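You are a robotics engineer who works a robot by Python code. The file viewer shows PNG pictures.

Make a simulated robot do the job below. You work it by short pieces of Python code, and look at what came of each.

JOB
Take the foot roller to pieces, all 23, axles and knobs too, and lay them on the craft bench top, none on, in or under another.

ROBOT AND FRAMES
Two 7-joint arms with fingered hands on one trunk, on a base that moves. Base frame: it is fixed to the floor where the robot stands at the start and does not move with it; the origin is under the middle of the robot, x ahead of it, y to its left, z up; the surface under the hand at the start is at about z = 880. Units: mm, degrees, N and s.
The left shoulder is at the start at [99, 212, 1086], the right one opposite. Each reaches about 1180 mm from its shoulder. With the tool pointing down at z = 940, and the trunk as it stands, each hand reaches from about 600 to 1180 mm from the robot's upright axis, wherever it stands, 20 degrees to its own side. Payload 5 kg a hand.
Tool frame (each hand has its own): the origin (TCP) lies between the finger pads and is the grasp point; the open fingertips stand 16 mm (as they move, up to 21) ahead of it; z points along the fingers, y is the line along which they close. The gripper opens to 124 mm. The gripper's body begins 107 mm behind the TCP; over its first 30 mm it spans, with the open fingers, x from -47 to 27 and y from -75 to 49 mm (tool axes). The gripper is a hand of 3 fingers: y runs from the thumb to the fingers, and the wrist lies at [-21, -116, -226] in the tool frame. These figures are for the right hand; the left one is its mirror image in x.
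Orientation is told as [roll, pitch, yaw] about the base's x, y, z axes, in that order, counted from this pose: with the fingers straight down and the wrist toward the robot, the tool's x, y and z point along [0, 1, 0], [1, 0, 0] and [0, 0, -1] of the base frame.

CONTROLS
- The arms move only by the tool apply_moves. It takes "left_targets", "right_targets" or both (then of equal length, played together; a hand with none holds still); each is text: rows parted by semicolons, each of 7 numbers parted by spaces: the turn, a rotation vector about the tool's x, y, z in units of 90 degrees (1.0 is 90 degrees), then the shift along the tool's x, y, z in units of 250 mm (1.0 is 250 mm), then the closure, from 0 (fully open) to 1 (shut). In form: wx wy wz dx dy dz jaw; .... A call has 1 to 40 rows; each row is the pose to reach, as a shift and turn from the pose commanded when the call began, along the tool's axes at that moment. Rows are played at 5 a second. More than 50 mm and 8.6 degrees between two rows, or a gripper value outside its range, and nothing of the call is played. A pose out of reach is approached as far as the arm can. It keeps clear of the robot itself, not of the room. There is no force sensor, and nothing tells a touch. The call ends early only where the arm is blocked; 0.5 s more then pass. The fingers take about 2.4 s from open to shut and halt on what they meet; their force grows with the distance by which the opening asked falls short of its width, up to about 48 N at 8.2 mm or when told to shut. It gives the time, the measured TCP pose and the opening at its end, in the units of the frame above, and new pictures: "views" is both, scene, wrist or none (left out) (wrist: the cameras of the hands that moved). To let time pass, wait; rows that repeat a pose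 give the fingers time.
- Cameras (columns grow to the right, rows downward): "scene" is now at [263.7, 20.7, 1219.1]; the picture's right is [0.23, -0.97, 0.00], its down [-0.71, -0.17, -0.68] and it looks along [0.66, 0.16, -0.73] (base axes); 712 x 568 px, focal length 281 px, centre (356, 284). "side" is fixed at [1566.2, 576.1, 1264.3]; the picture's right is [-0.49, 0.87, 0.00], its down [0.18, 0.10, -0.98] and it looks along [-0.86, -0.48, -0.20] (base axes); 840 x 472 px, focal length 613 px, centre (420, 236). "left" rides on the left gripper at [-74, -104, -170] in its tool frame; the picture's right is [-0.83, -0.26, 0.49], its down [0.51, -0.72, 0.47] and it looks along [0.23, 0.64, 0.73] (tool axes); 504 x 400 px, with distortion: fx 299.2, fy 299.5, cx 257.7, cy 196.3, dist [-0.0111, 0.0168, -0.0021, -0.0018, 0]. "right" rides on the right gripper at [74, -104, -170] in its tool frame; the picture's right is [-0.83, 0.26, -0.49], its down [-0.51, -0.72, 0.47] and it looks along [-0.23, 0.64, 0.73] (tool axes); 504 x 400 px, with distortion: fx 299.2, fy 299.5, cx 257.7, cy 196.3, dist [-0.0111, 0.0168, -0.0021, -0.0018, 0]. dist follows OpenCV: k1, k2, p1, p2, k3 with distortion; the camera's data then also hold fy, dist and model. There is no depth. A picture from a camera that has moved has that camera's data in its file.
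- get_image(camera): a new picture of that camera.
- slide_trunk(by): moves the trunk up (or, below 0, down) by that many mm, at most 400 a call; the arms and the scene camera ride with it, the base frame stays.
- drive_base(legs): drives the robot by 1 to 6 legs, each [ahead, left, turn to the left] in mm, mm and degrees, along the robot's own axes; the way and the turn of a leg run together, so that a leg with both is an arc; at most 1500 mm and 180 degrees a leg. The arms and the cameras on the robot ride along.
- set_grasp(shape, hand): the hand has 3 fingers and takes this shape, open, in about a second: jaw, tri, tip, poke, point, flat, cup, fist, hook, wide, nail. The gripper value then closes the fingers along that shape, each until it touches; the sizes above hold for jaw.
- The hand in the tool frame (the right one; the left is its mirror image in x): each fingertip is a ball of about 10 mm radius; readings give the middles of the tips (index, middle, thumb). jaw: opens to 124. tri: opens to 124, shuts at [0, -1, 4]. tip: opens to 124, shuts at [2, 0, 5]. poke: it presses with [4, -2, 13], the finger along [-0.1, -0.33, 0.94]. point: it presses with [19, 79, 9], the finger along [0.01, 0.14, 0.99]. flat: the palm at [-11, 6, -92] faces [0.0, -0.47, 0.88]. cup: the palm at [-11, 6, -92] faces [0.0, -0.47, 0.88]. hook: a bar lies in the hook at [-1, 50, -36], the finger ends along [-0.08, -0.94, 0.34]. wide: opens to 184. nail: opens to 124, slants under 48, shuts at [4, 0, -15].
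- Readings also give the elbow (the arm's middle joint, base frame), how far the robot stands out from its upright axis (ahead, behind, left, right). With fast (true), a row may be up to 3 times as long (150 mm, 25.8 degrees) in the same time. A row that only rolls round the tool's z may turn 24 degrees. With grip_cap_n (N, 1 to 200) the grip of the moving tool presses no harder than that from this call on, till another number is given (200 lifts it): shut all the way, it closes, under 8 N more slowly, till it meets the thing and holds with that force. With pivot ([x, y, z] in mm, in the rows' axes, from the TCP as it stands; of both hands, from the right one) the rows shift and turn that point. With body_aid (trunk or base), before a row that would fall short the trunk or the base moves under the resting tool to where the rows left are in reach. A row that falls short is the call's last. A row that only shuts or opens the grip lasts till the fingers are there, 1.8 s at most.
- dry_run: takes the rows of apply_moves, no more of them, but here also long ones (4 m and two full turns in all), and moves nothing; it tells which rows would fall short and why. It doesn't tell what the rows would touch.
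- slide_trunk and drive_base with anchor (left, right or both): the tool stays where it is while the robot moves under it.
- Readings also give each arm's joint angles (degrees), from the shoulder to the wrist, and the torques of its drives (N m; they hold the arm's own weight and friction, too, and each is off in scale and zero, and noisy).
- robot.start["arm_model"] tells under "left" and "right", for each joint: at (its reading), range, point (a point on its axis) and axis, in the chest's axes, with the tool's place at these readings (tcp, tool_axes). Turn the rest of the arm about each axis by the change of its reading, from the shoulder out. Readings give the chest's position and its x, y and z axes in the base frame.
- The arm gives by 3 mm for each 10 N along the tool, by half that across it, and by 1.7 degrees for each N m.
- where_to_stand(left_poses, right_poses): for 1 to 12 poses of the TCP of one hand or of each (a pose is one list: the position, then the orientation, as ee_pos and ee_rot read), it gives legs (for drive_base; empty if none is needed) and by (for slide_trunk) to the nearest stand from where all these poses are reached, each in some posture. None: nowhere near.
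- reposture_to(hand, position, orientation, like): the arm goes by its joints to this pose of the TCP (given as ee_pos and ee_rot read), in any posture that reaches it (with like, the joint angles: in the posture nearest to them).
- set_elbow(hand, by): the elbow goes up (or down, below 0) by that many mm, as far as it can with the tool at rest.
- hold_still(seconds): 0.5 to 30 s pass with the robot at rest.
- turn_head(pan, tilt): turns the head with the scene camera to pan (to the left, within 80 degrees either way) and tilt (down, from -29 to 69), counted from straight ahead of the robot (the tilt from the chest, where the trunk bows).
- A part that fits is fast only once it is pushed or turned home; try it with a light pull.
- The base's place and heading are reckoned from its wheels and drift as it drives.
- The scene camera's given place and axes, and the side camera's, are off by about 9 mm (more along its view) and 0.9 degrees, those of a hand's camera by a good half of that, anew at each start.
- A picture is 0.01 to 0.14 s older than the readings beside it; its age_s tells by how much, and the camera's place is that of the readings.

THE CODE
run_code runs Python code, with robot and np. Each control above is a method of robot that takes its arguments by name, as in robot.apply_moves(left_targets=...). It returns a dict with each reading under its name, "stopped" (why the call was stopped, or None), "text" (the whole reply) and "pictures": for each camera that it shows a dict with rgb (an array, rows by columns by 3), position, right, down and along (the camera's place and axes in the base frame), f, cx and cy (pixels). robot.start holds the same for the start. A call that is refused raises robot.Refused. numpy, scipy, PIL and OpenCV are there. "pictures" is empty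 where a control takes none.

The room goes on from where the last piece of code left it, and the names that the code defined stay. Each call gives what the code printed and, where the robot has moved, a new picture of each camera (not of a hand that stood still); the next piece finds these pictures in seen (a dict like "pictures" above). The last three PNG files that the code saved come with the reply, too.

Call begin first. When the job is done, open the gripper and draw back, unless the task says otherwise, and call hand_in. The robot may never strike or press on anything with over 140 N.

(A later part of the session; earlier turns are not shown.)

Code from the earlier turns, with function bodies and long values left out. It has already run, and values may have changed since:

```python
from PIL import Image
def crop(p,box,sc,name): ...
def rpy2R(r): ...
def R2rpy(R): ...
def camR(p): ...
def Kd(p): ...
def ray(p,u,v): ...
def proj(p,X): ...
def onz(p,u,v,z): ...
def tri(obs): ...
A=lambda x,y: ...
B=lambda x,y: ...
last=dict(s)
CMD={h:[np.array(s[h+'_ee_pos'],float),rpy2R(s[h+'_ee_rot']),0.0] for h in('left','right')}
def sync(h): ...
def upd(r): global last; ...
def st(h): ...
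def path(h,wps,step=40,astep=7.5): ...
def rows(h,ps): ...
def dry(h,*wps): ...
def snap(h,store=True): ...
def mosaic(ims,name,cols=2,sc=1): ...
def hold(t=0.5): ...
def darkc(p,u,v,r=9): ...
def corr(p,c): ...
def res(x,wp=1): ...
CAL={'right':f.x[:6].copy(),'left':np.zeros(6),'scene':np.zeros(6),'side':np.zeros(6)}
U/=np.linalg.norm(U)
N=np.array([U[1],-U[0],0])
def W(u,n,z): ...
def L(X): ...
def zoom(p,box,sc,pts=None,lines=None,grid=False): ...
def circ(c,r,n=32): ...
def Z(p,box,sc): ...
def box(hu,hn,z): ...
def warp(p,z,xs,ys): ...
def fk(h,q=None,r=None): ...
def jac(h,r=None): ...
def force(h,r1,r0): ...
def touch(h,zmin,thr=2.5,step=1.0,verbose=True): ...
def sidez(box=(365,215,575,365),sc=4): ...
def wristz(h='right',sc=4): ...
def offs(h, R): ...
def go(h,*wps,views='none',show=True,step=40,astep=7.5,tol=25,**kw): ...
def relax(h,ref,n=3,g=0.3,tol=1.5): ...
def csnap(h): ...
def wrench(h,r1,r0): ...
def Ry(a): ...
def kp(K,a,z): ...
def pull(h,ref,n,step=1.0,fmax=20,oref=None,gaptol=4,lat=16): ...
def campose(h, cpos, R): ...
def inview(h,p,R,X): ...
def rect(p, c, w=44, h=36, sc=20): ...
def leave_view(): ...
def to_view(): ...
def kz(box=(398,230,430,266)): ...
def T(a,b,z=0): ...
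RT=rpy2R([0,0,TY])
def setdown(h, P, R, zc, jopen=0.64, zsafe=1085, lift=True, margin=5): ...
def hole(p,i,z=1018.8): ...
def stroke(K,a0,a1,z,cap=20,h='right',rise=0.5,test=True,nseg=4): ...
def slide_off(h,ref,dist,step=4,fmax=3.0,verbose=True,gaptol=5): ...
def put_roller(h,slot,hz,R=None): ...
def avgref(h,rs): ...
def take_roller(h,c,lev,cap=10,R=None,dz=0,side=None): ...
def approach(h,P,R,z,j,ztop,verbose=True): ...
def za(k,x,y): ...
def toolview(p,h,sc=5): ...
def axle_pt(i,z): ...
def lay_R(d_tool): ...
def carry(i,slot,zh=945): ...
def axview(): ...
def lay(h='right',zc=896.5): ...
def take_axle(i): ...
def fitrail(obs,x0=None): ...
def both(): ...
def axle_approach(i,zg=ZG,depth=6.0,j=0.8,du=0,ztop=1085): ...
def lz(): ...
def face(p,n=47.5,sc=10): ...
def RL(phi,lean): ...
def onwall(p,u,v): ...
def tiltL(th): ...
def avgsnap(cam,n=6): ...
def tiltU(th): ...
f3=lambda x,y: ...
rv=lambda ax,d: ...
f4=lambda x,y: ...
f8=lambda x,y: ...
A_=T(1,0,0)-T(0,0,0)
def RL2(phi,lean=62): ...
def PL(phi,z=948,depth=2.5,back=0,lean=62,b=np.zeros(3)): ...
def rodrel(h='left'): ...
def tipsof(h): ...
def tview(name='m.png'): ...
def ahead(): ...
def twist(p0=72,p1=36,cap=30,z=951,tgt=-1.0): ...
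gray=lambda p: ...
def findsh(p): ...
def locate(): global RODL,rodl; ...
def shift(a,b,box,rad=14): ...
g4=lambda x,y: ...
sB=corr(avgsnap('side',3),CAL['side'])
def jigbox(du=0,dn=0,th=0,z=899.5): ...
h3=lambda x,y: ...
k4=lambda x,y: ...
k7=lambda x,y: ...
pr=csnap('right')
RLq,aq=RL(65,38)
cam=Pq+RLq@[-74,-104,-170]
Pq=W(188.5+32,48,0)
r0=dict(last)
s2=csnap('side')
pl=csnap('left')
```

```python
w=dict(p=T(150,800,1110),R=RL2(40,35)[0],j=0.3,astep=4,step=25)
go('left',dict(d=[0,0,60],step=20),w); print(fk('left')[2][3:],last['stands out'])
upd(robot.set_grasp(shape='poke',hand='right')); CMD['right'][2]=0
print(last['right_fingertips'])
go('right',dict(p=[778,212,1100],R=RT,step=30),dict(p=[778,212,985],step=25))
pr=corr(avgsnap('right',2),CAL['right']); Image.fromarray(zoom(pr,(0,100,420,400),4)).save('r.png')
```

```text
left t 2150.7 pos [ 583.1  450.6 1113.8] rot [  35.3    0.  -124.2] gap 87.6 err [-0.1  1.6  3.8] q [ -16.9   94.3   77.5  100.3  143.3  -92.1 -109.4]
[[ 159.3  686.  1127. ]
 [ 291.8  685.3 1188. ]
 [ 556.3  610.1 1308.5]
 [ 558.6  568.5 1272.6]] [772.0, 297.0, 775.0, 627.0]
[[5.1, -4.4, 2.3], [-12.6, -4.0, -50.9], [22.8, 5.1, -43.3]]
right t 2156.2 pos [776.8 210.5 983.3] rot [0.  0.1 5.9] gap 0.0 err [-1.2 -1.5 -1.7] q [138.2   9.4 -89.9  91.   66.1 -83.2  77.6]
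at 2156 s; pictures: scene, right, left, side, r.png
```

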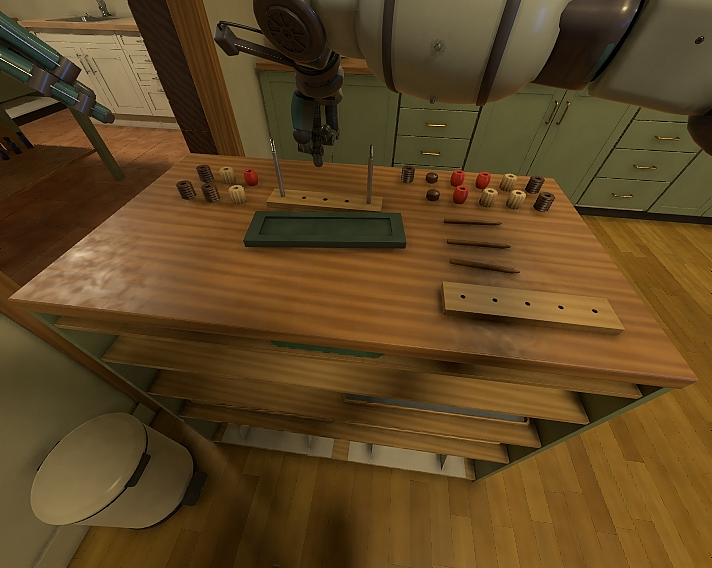

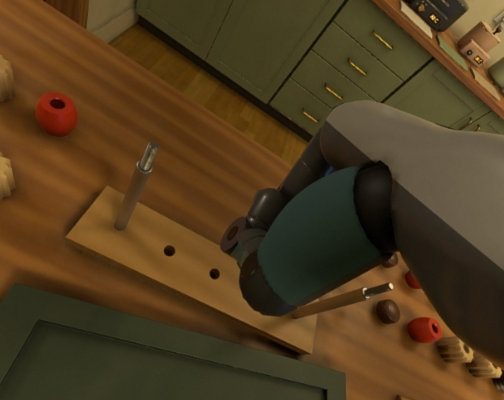

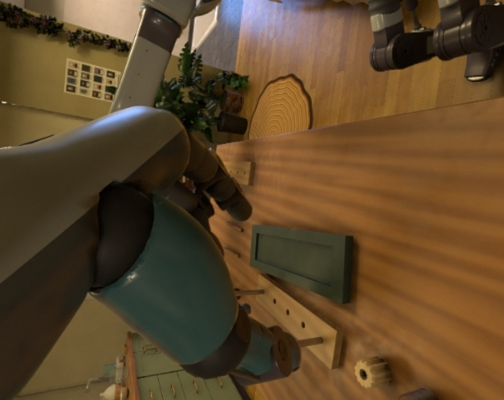

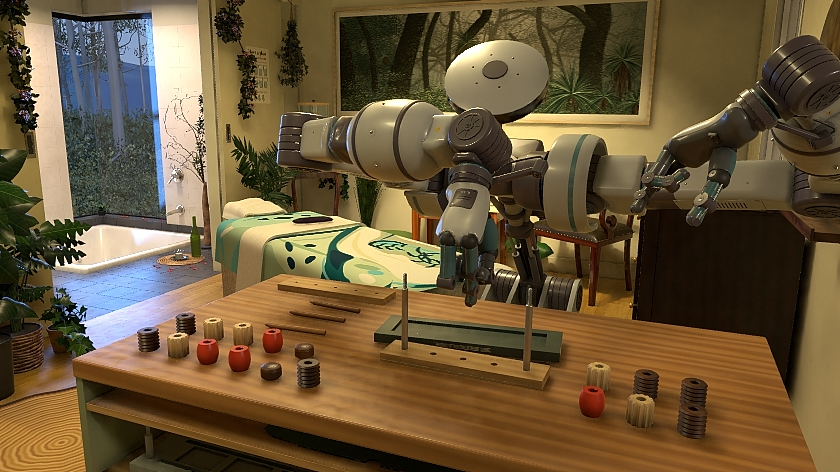

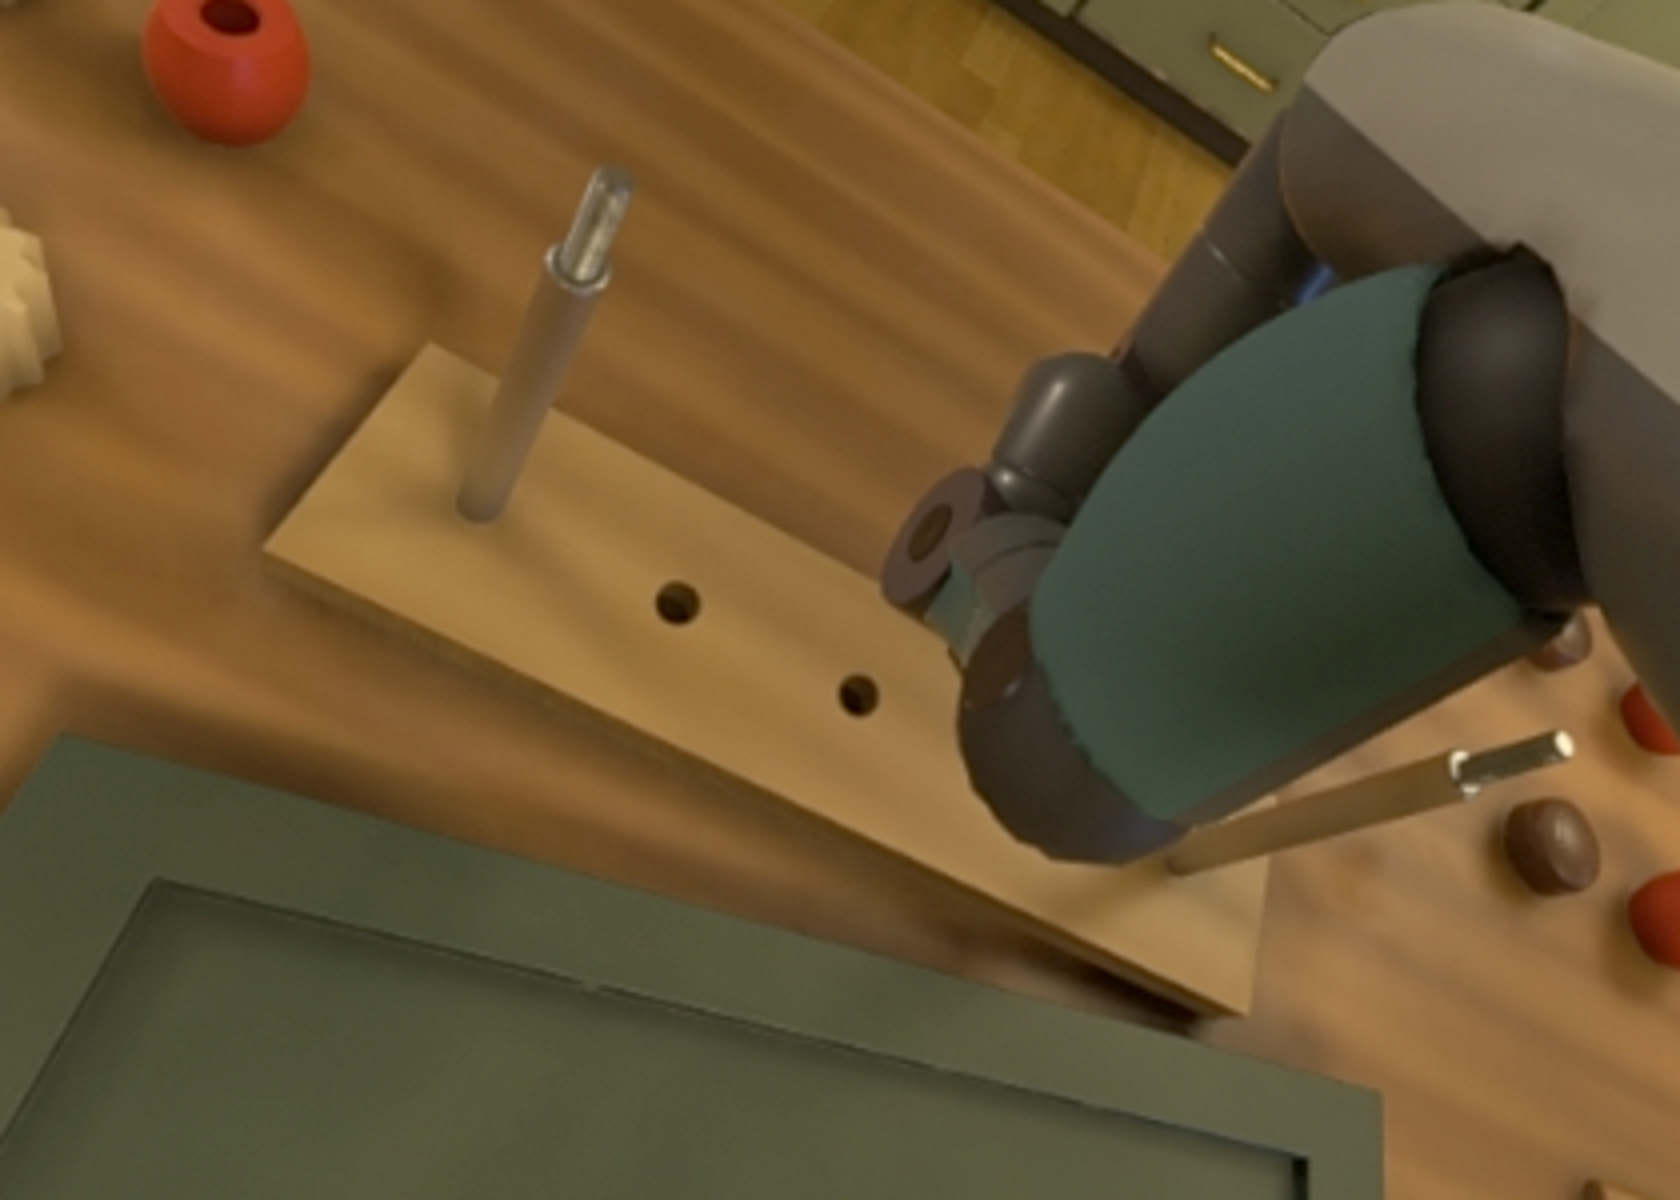

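```python
Hm=onz(pr,(859.5)/4-0.5,100+695.5/4-0.5,895.5); print(Hm)
ft=np.array(last['right_fingertips'])[0]; Pt=Hm-RT@ft*[1,1,0]
b=approach('right',Pt,RT,917,0,960); print(tipsof('right')[0],fk('right')[2][3:,2])
r0=dict(last); ok=touch('right',900,thr=4.5,step=1.0,verbose=False); print(ok,tipsof('right')[0],force('right',last,r0))
assert ok
s0=snap('side',False)
for i in range(4):
    r=go('right',dict(d=3*A_,step=1.5),show=False); print(tipsof('right')[0],force('right',r,r0),shift(s0,snap('side',False),(520,362,536,378),10))
mosaic([zoom(snap('right',False),(0,60,420,400),2),zoom(snap('side',False),(360,280,600,400),4)],'m.png',2)
```

```text
[783.1 213.3 895.5]
off by [ 0.  -0.1  0.6] bias [ 1.5  2.1 -0.6] F [-0.1 -0.1  0.3]
[790.6 212.8 914.2] [1155.3 1155.3 1145.1 1101.1]
True [790.3 213.  904.7] [ 1.  -0.1  5.2]
[790.6 213.5 904.2] [-0.3 -0.3  2.5] (0.00 0.00, 0.99)
[793.4 215.  903.5] [-1.5 -0.6  4.2] (0.00 0.00, 0.99)
[798.6 212.7 905.8] [-0.9 -0.1  3.7] (0.00 0.00, 0.99)
[801.8 215.4 906.4] [ 0.3 -0.9  4.2] (0.00 0.00, 0.98)
at 2174 s; pictures: scene, right, side, m.png
```

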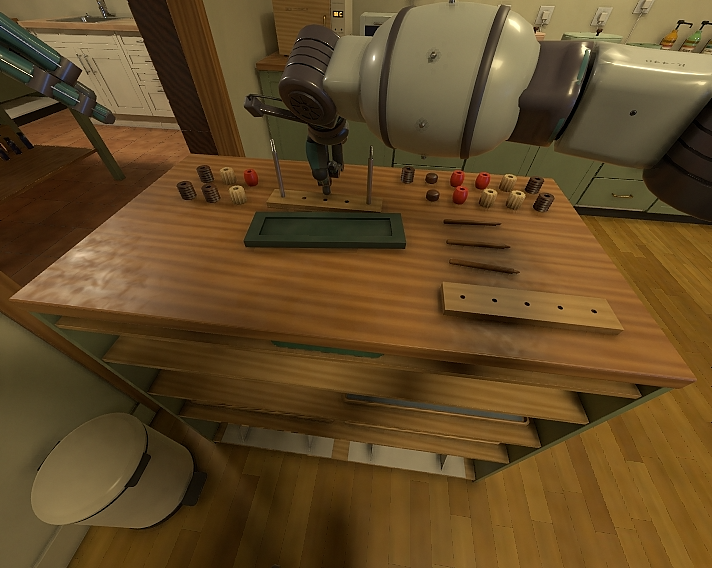

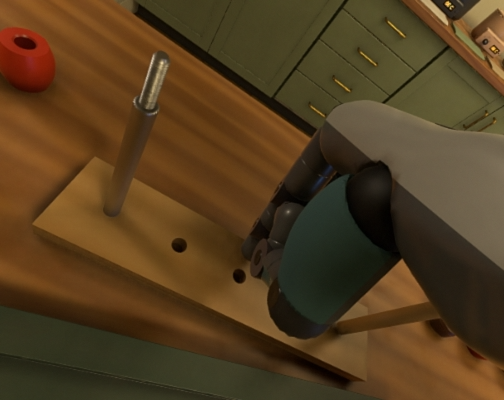

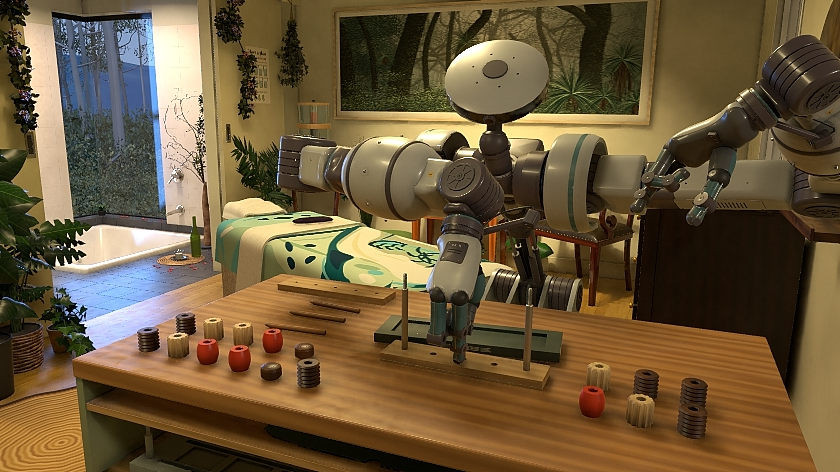

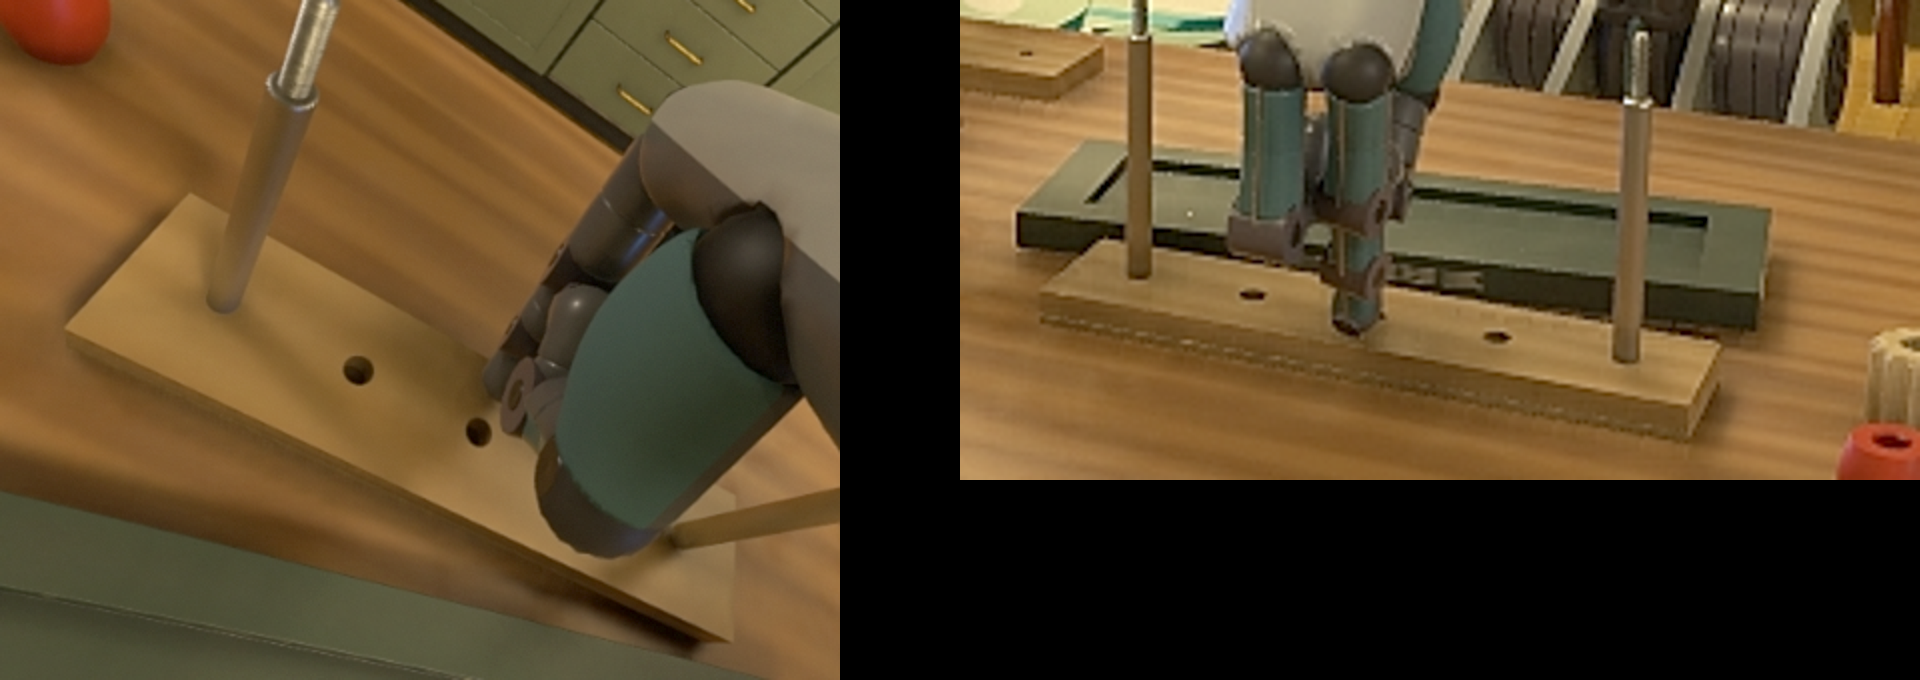

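```python
go('right',dict(d=[0,0,8],step=3),show=False)
for k in range(3):
    e=(Hm-tipsof('right')[0])*[1,1,0]
    if np.linalg.norm(e)<1.0: break
    go('right',dict(d=e*0.9,step=4),show=False)
r0=dict(last); ok=touch('right',899,thr=5.5,step=1.0,verbose=False); print(ok,tipsof('right')[0],force('right',last,r0))
assert ok
for i in range(4):
    r=go('right',dict(d=3*A_,step=1.5),show=False); print(tipsof('right')[0],force('right',r,r0),shift(s0,snap('side',False),(520,362,536,378),10))
mosaic([zoom(snap('right',False),(0,60,420,400),2),zoom(snap('side',False),(360,280,600,400),4)],'m.png',2)
```

```text
True [783.1 214.  903.9] [1.  0.6 5.7]
[782.4 212.4 905.1] [-1.3 -0.3  4.4] (0.00 0.00, 0.98)
[785.6 213.6 903.6] [-2.5 -1.2  4.2] (-0.12 0.88, 0.97)
[788.9 214.2 904.2] [-2.5 -0.6  3.7] (-0.88 1.75, 0.97)
[792.2 213.2 902.6] [-3.3 -0.1  5.4] (-1.12 2.50, 0.96)
at 2188 s; pictures: scene, right, side, m.png
```

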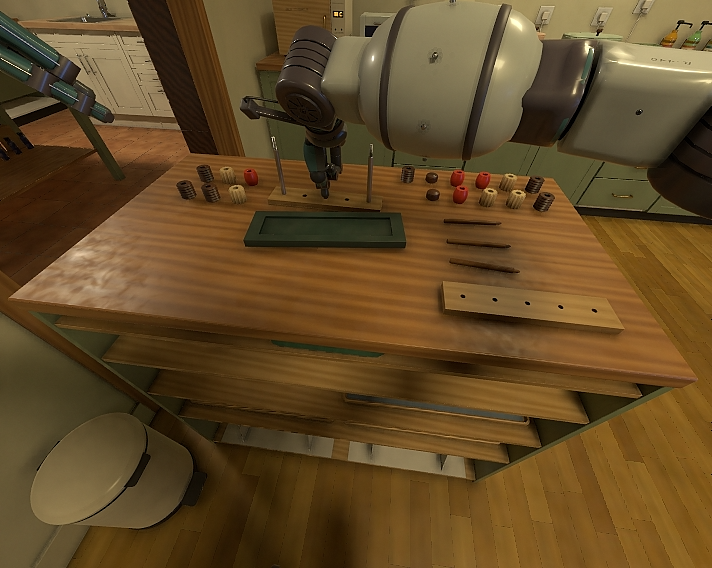

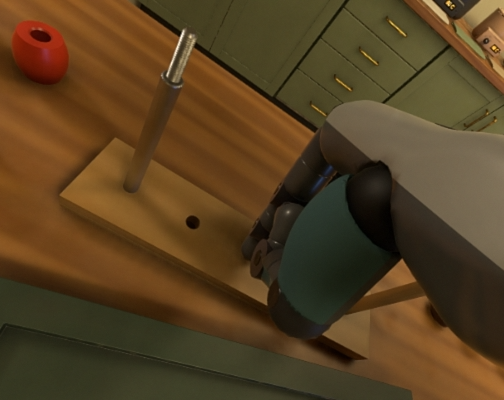

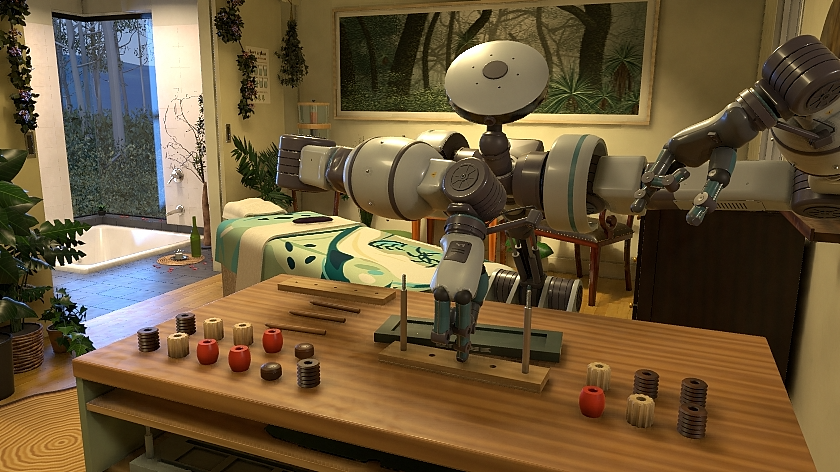

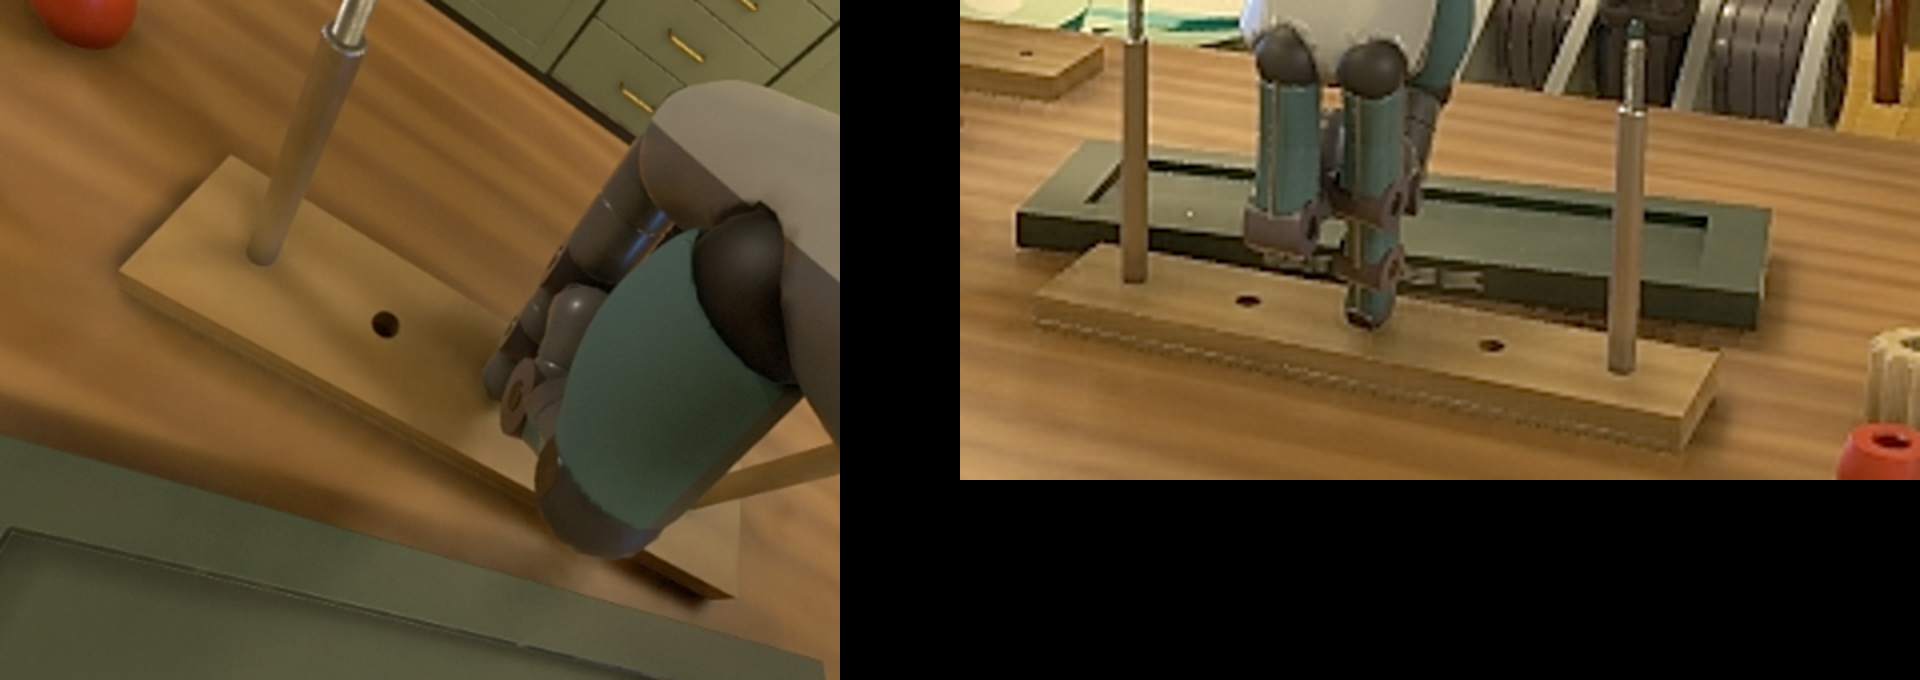

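```python
for i in range(7):
    r=go('right',dict(d=6*A_,step=2),show=False); F=force('right',r,r0); t=tipsof('right')[0]; print(t,F)
    if t[2]>906.5 and i>0 and F[2]>7 or abs(F@A_)>7: break
go('right',dict(d=-1.0*A_+[0,0,3],step=1.5),dict(d=[0,0,12],step=3),dict(d=[0,0,50],step=12),dict(d=[0,0,120],step=25))
```

```text
[800.4 215.9 903.2] [0.8 0.5 6.3]
[800.  216.5 905.4] [ 1.5 -0.9  2.3]
[806.2 216.  904.4] [-0.9  0.4  1.2]
[810.3 218.1 905.1] [ 0.2 -0.9  0.3]
[816.7 218.1 904.7] [-0.2 -0.6  1. ]
[821.2 219.1 906.1] [ 0.3 -0.3  1.1]
[831.9 217.5 904.9] [0.6 0.1 3.9]
right t 2201.0 pos [ 835.6  215.4 1087.6] rot [0.  0.2 5.9] gap 0.0 err [-0.4  0.4 -1.8] q [143.    5.2 -86.5  75.4  71.9 -83.4  65.4]
at 2201 s; pictures: scene, right, side
```

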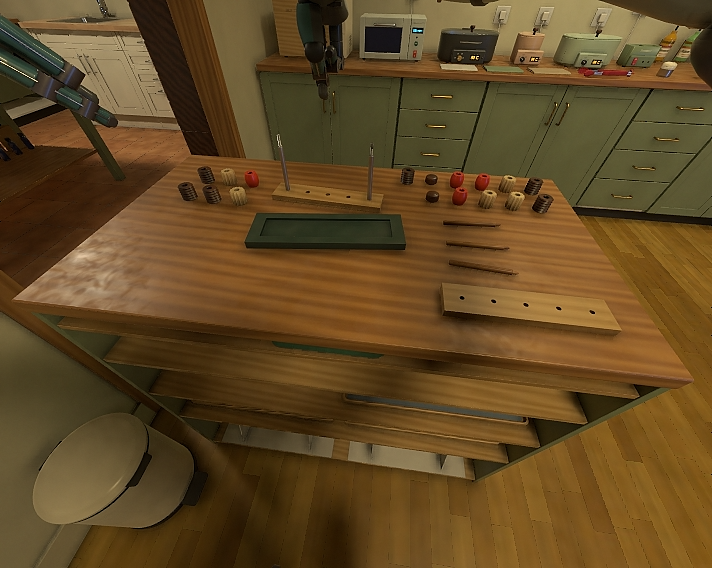

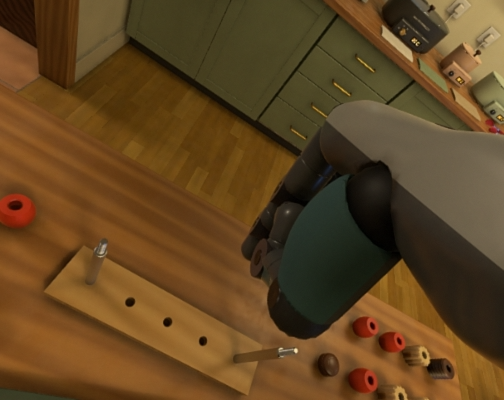

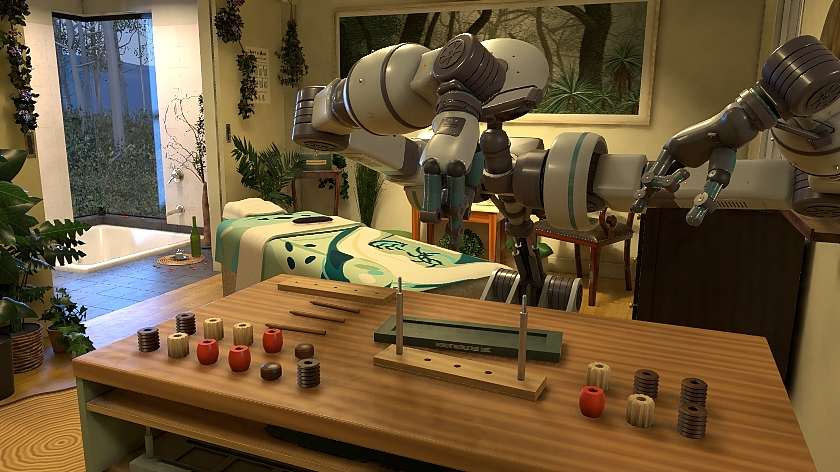

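```python
go('right',dict(p=T(330,330,1100),step=30),show=False)
upd(robot.set_grasp(shape='jaw',hand='right')); CMD['right'][2]=0
go('right',dict(p=T(410,110,1060),step=30),show=False); pa=snap('right',False); print(fk('right')[2][3:,2])
go('right',dict(p=T(200,110,1070),step=30),show=False); pb=snap('right',False)
go('right',dict(p=T(90,60,1080),step=30),show=False); pc=snap('right',False)
mosaic([zoom(pa,(0,0,480,400),2),zoom(pb,(0,0,480,400),2),zoom(pc,(0,0,480,400),2),zoom(snap('side',False),(120,260,440,420),3)],'m.png',2)
```

```text
[1177.2 1216.2 1288.5 1244.5]
at 2211 s; pictures: scene, right, side, m.png
```

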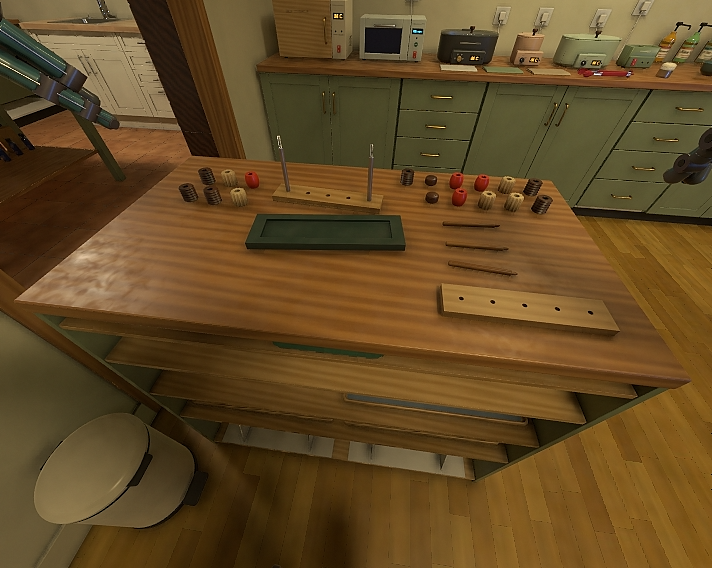

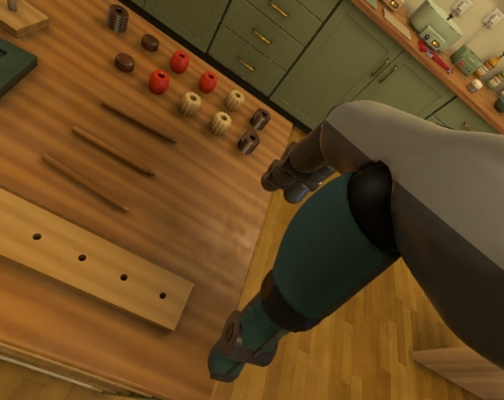

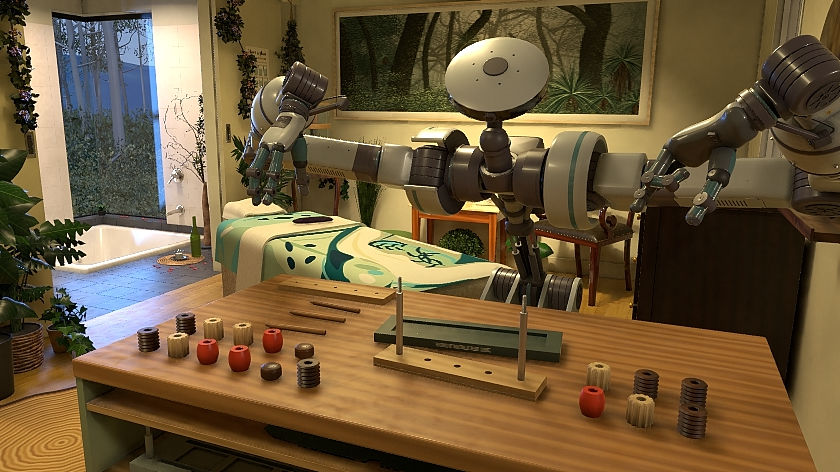

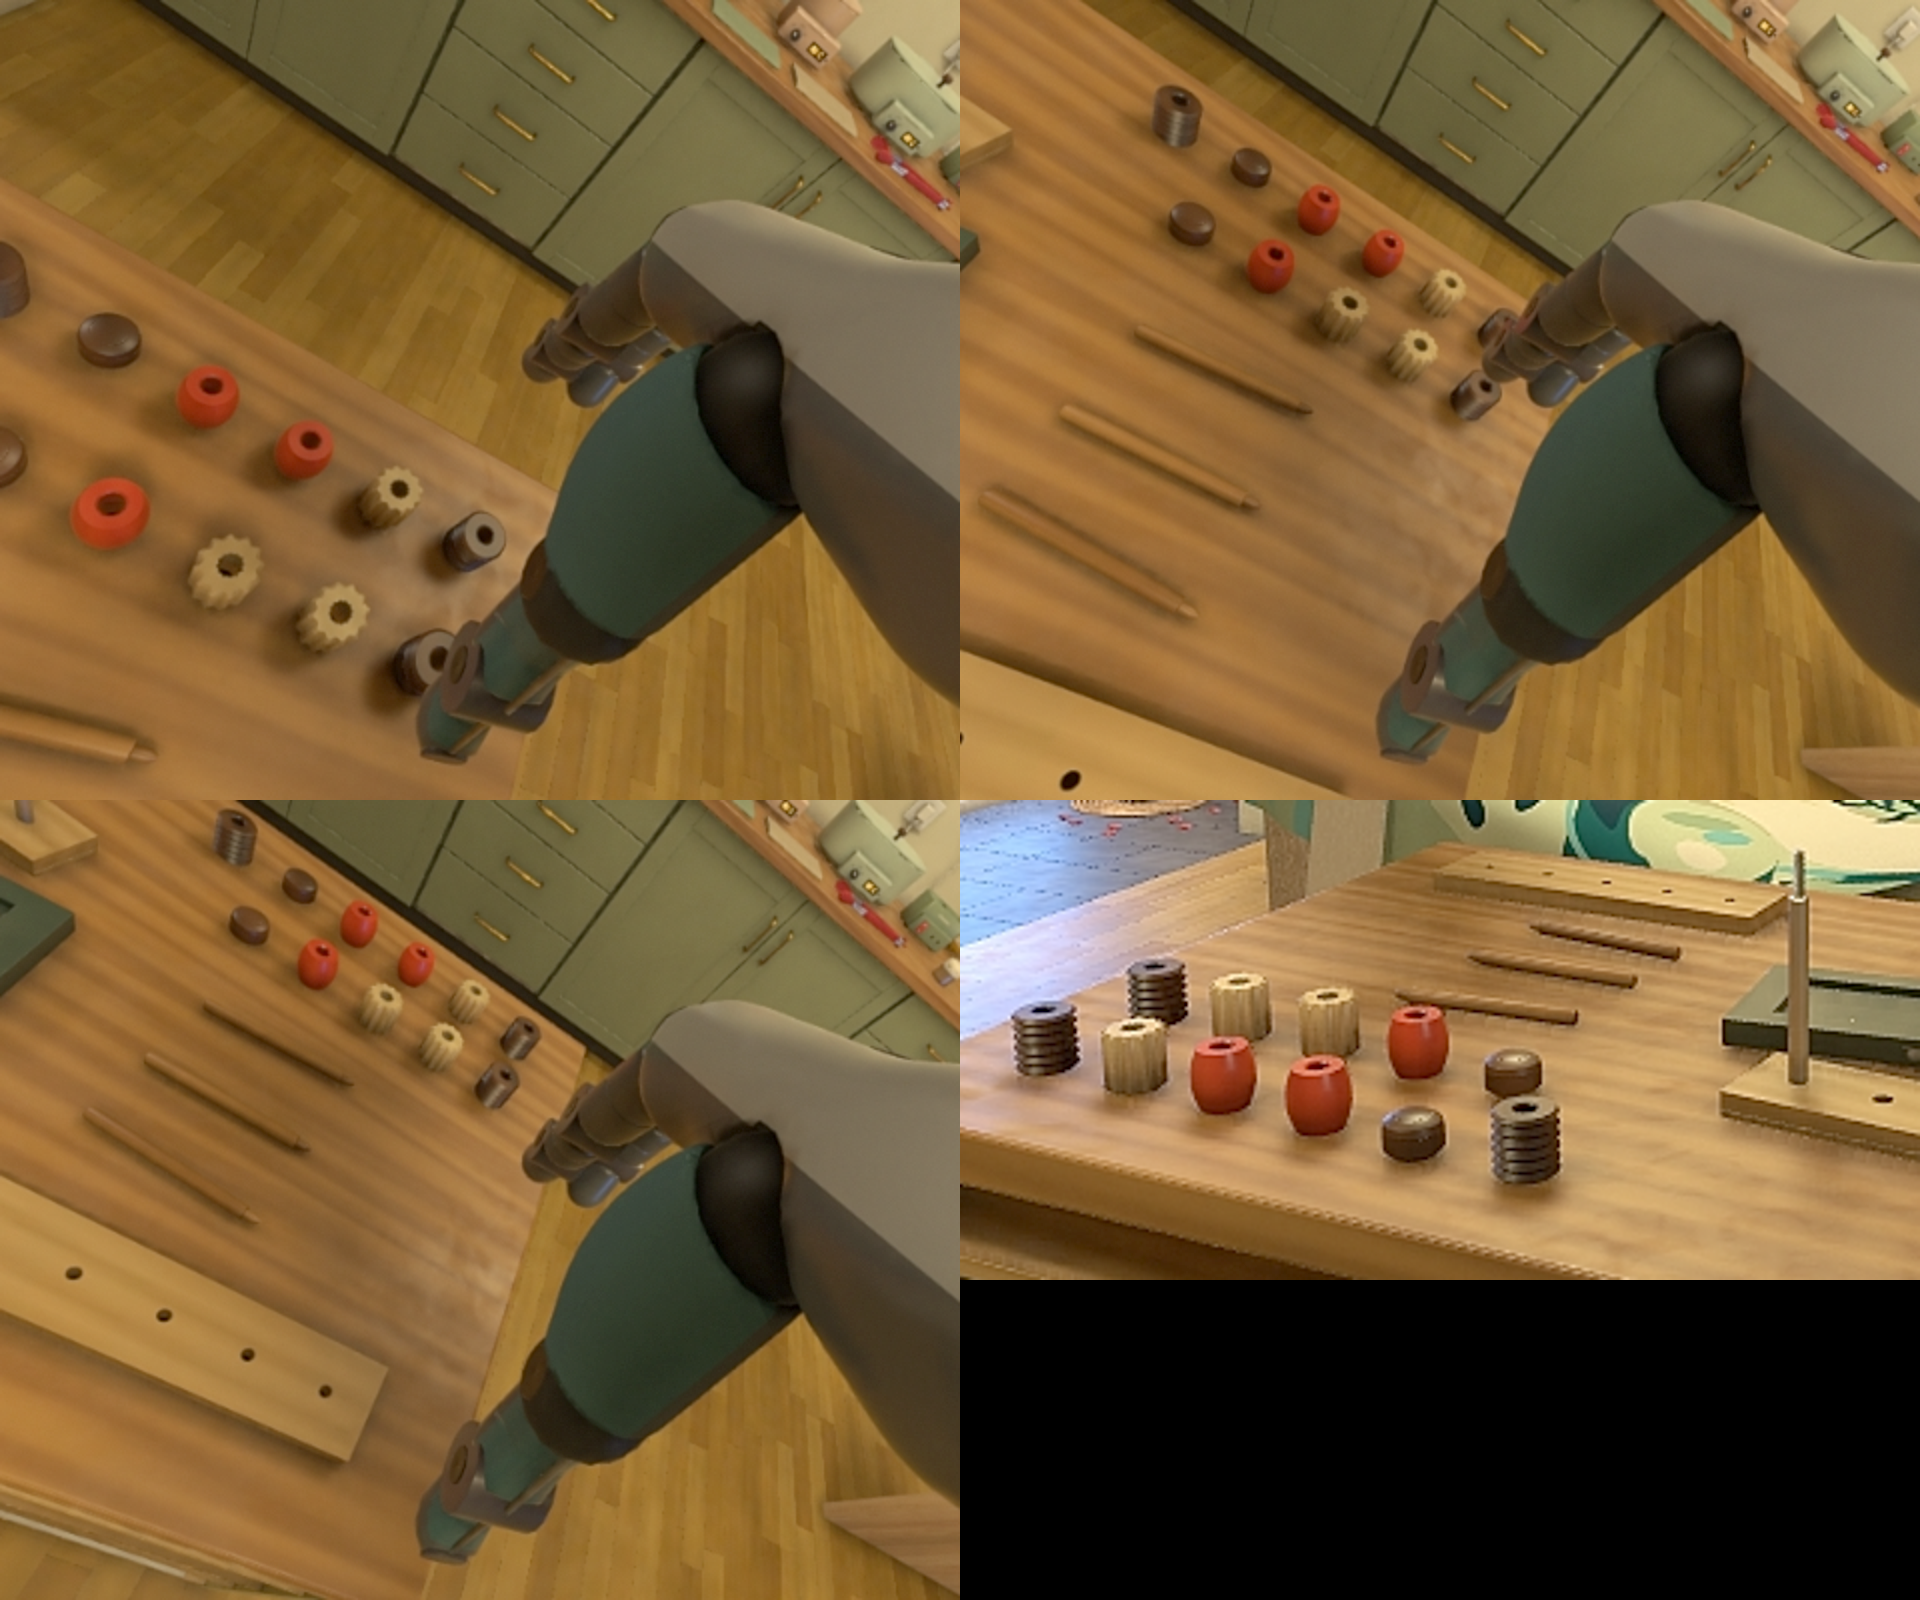

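```python
go('right',dict(p=T(70,60,1150),j=0,step=25))
go('left',dict(d=[0,0,45],j=0,step=20),dict(n=3))
sa=avgsnap('side',3); hold(12); sb=avgsnap('side',3)
d=np.abs(gray(sa)-gray(sb))[265:450,120:730]; print('largest change on the bench',d.max(),(d>20).sum())
print(last['left_finger_gap'],last['right_finger_gap'],last['stands out'])
Image.fromarray(zoom(sb,(110,250,740,460),3)).save('s.png')
Image.fromarray(zoom(snap('scene',False),(150,120,640,350),4)).save('h.png')
```

```text
right t 2212.1 pos [ 575.9 -294.3 1148.6] rot [0.1 0.1 5.9] gap 118.0 err [-1.8  1.  -1.4] q [146.8  72.9 -71.5 127.1  90.6 -92.7  48.9]
left t 2213.4 pos [ 586.9  451.1 1158.6] rot [  35.1   -0.1 -124.3] gap 109.8 err [3.6 2.1 3.6] q [ -18.1   96.9   82.5   97.2  144.4  -94.9 -106.7]
largest change on the bench 21.0 1
109.8 118.0 [673.0, 296.0, 773.0, 744.0]
at 2228 s; pictures: scene, right, left, side, s.png, h.png
```

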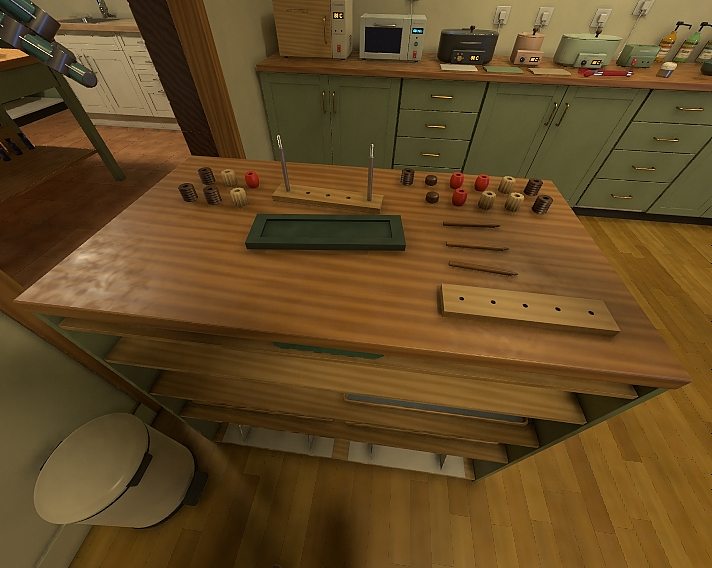

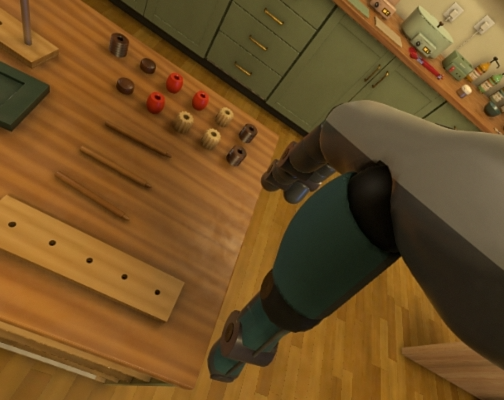

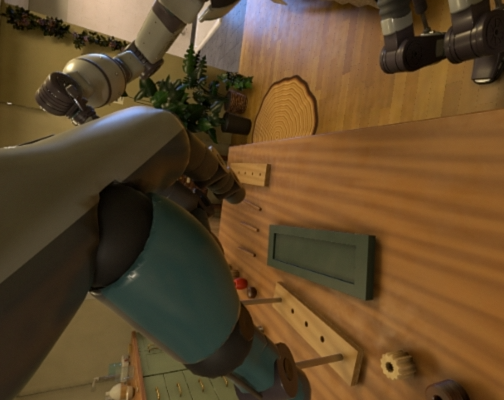

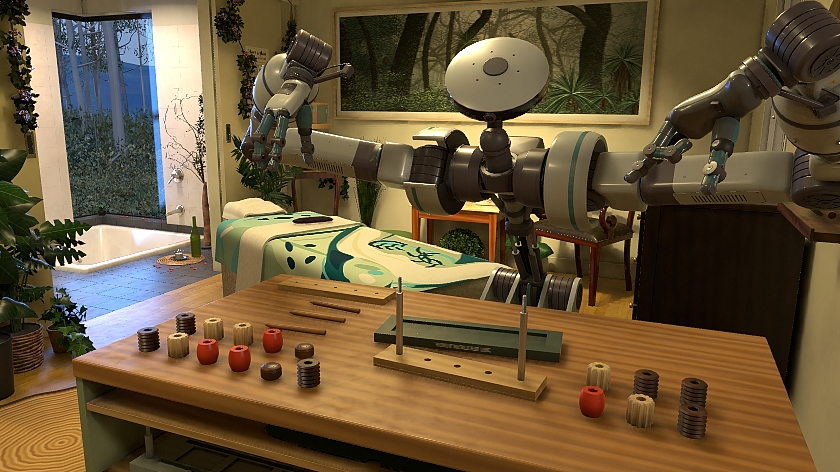

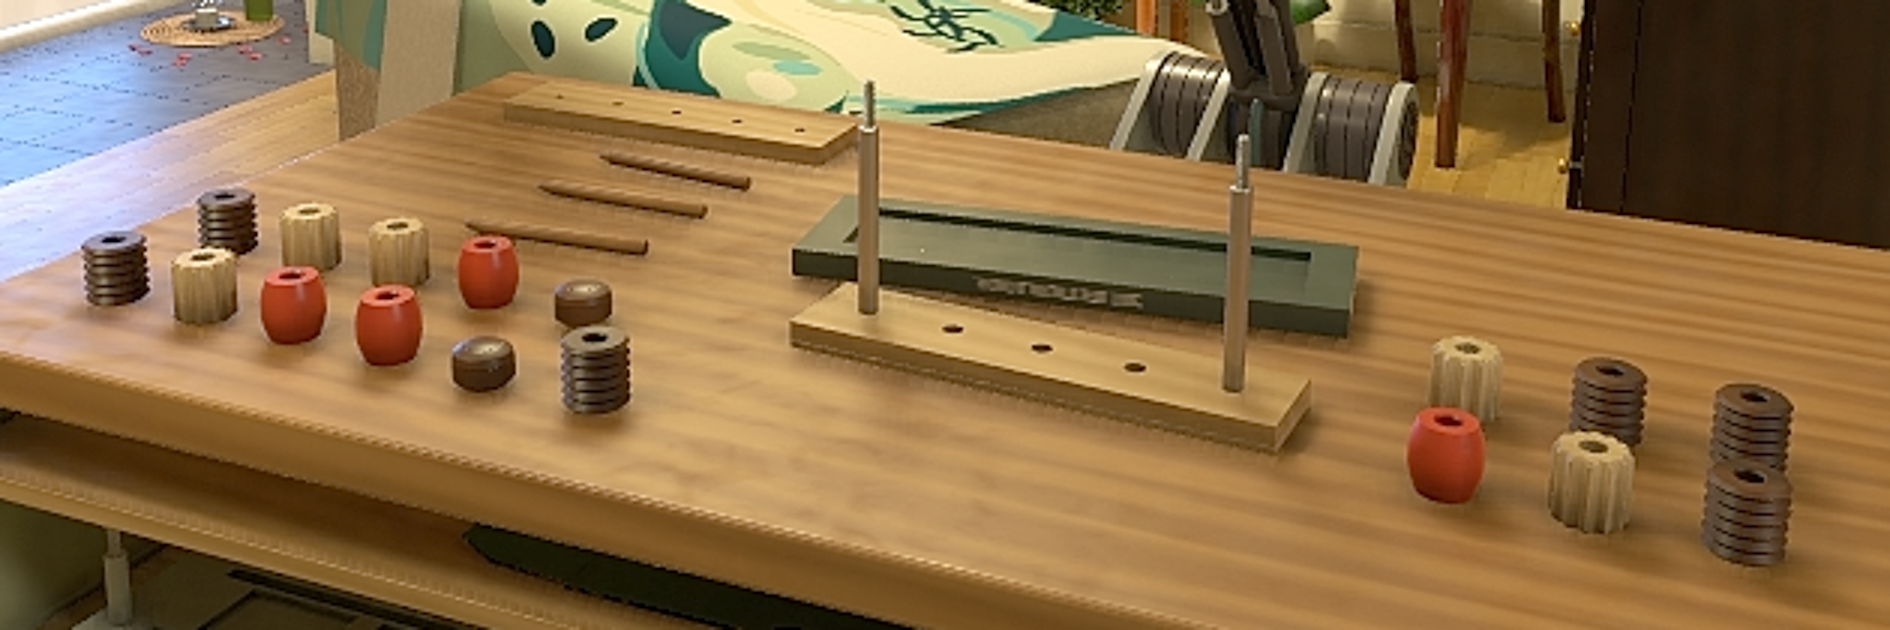

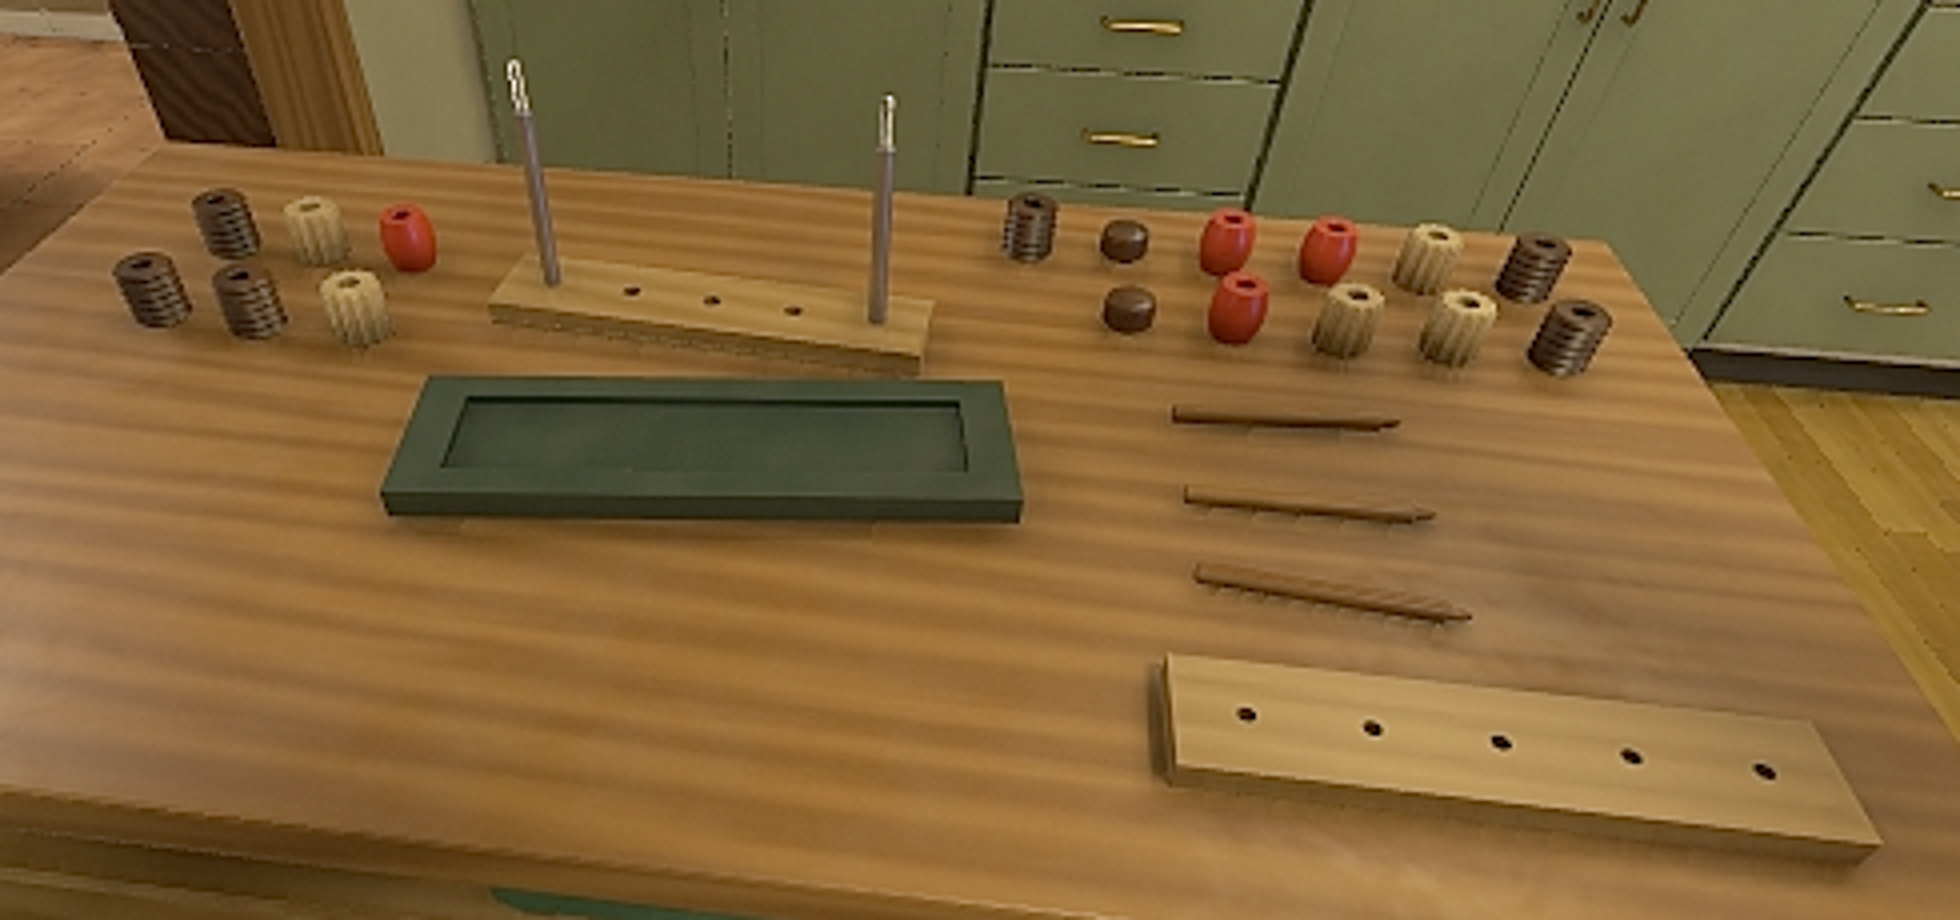

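Request:
hand_in()

```text
Handed in.
```

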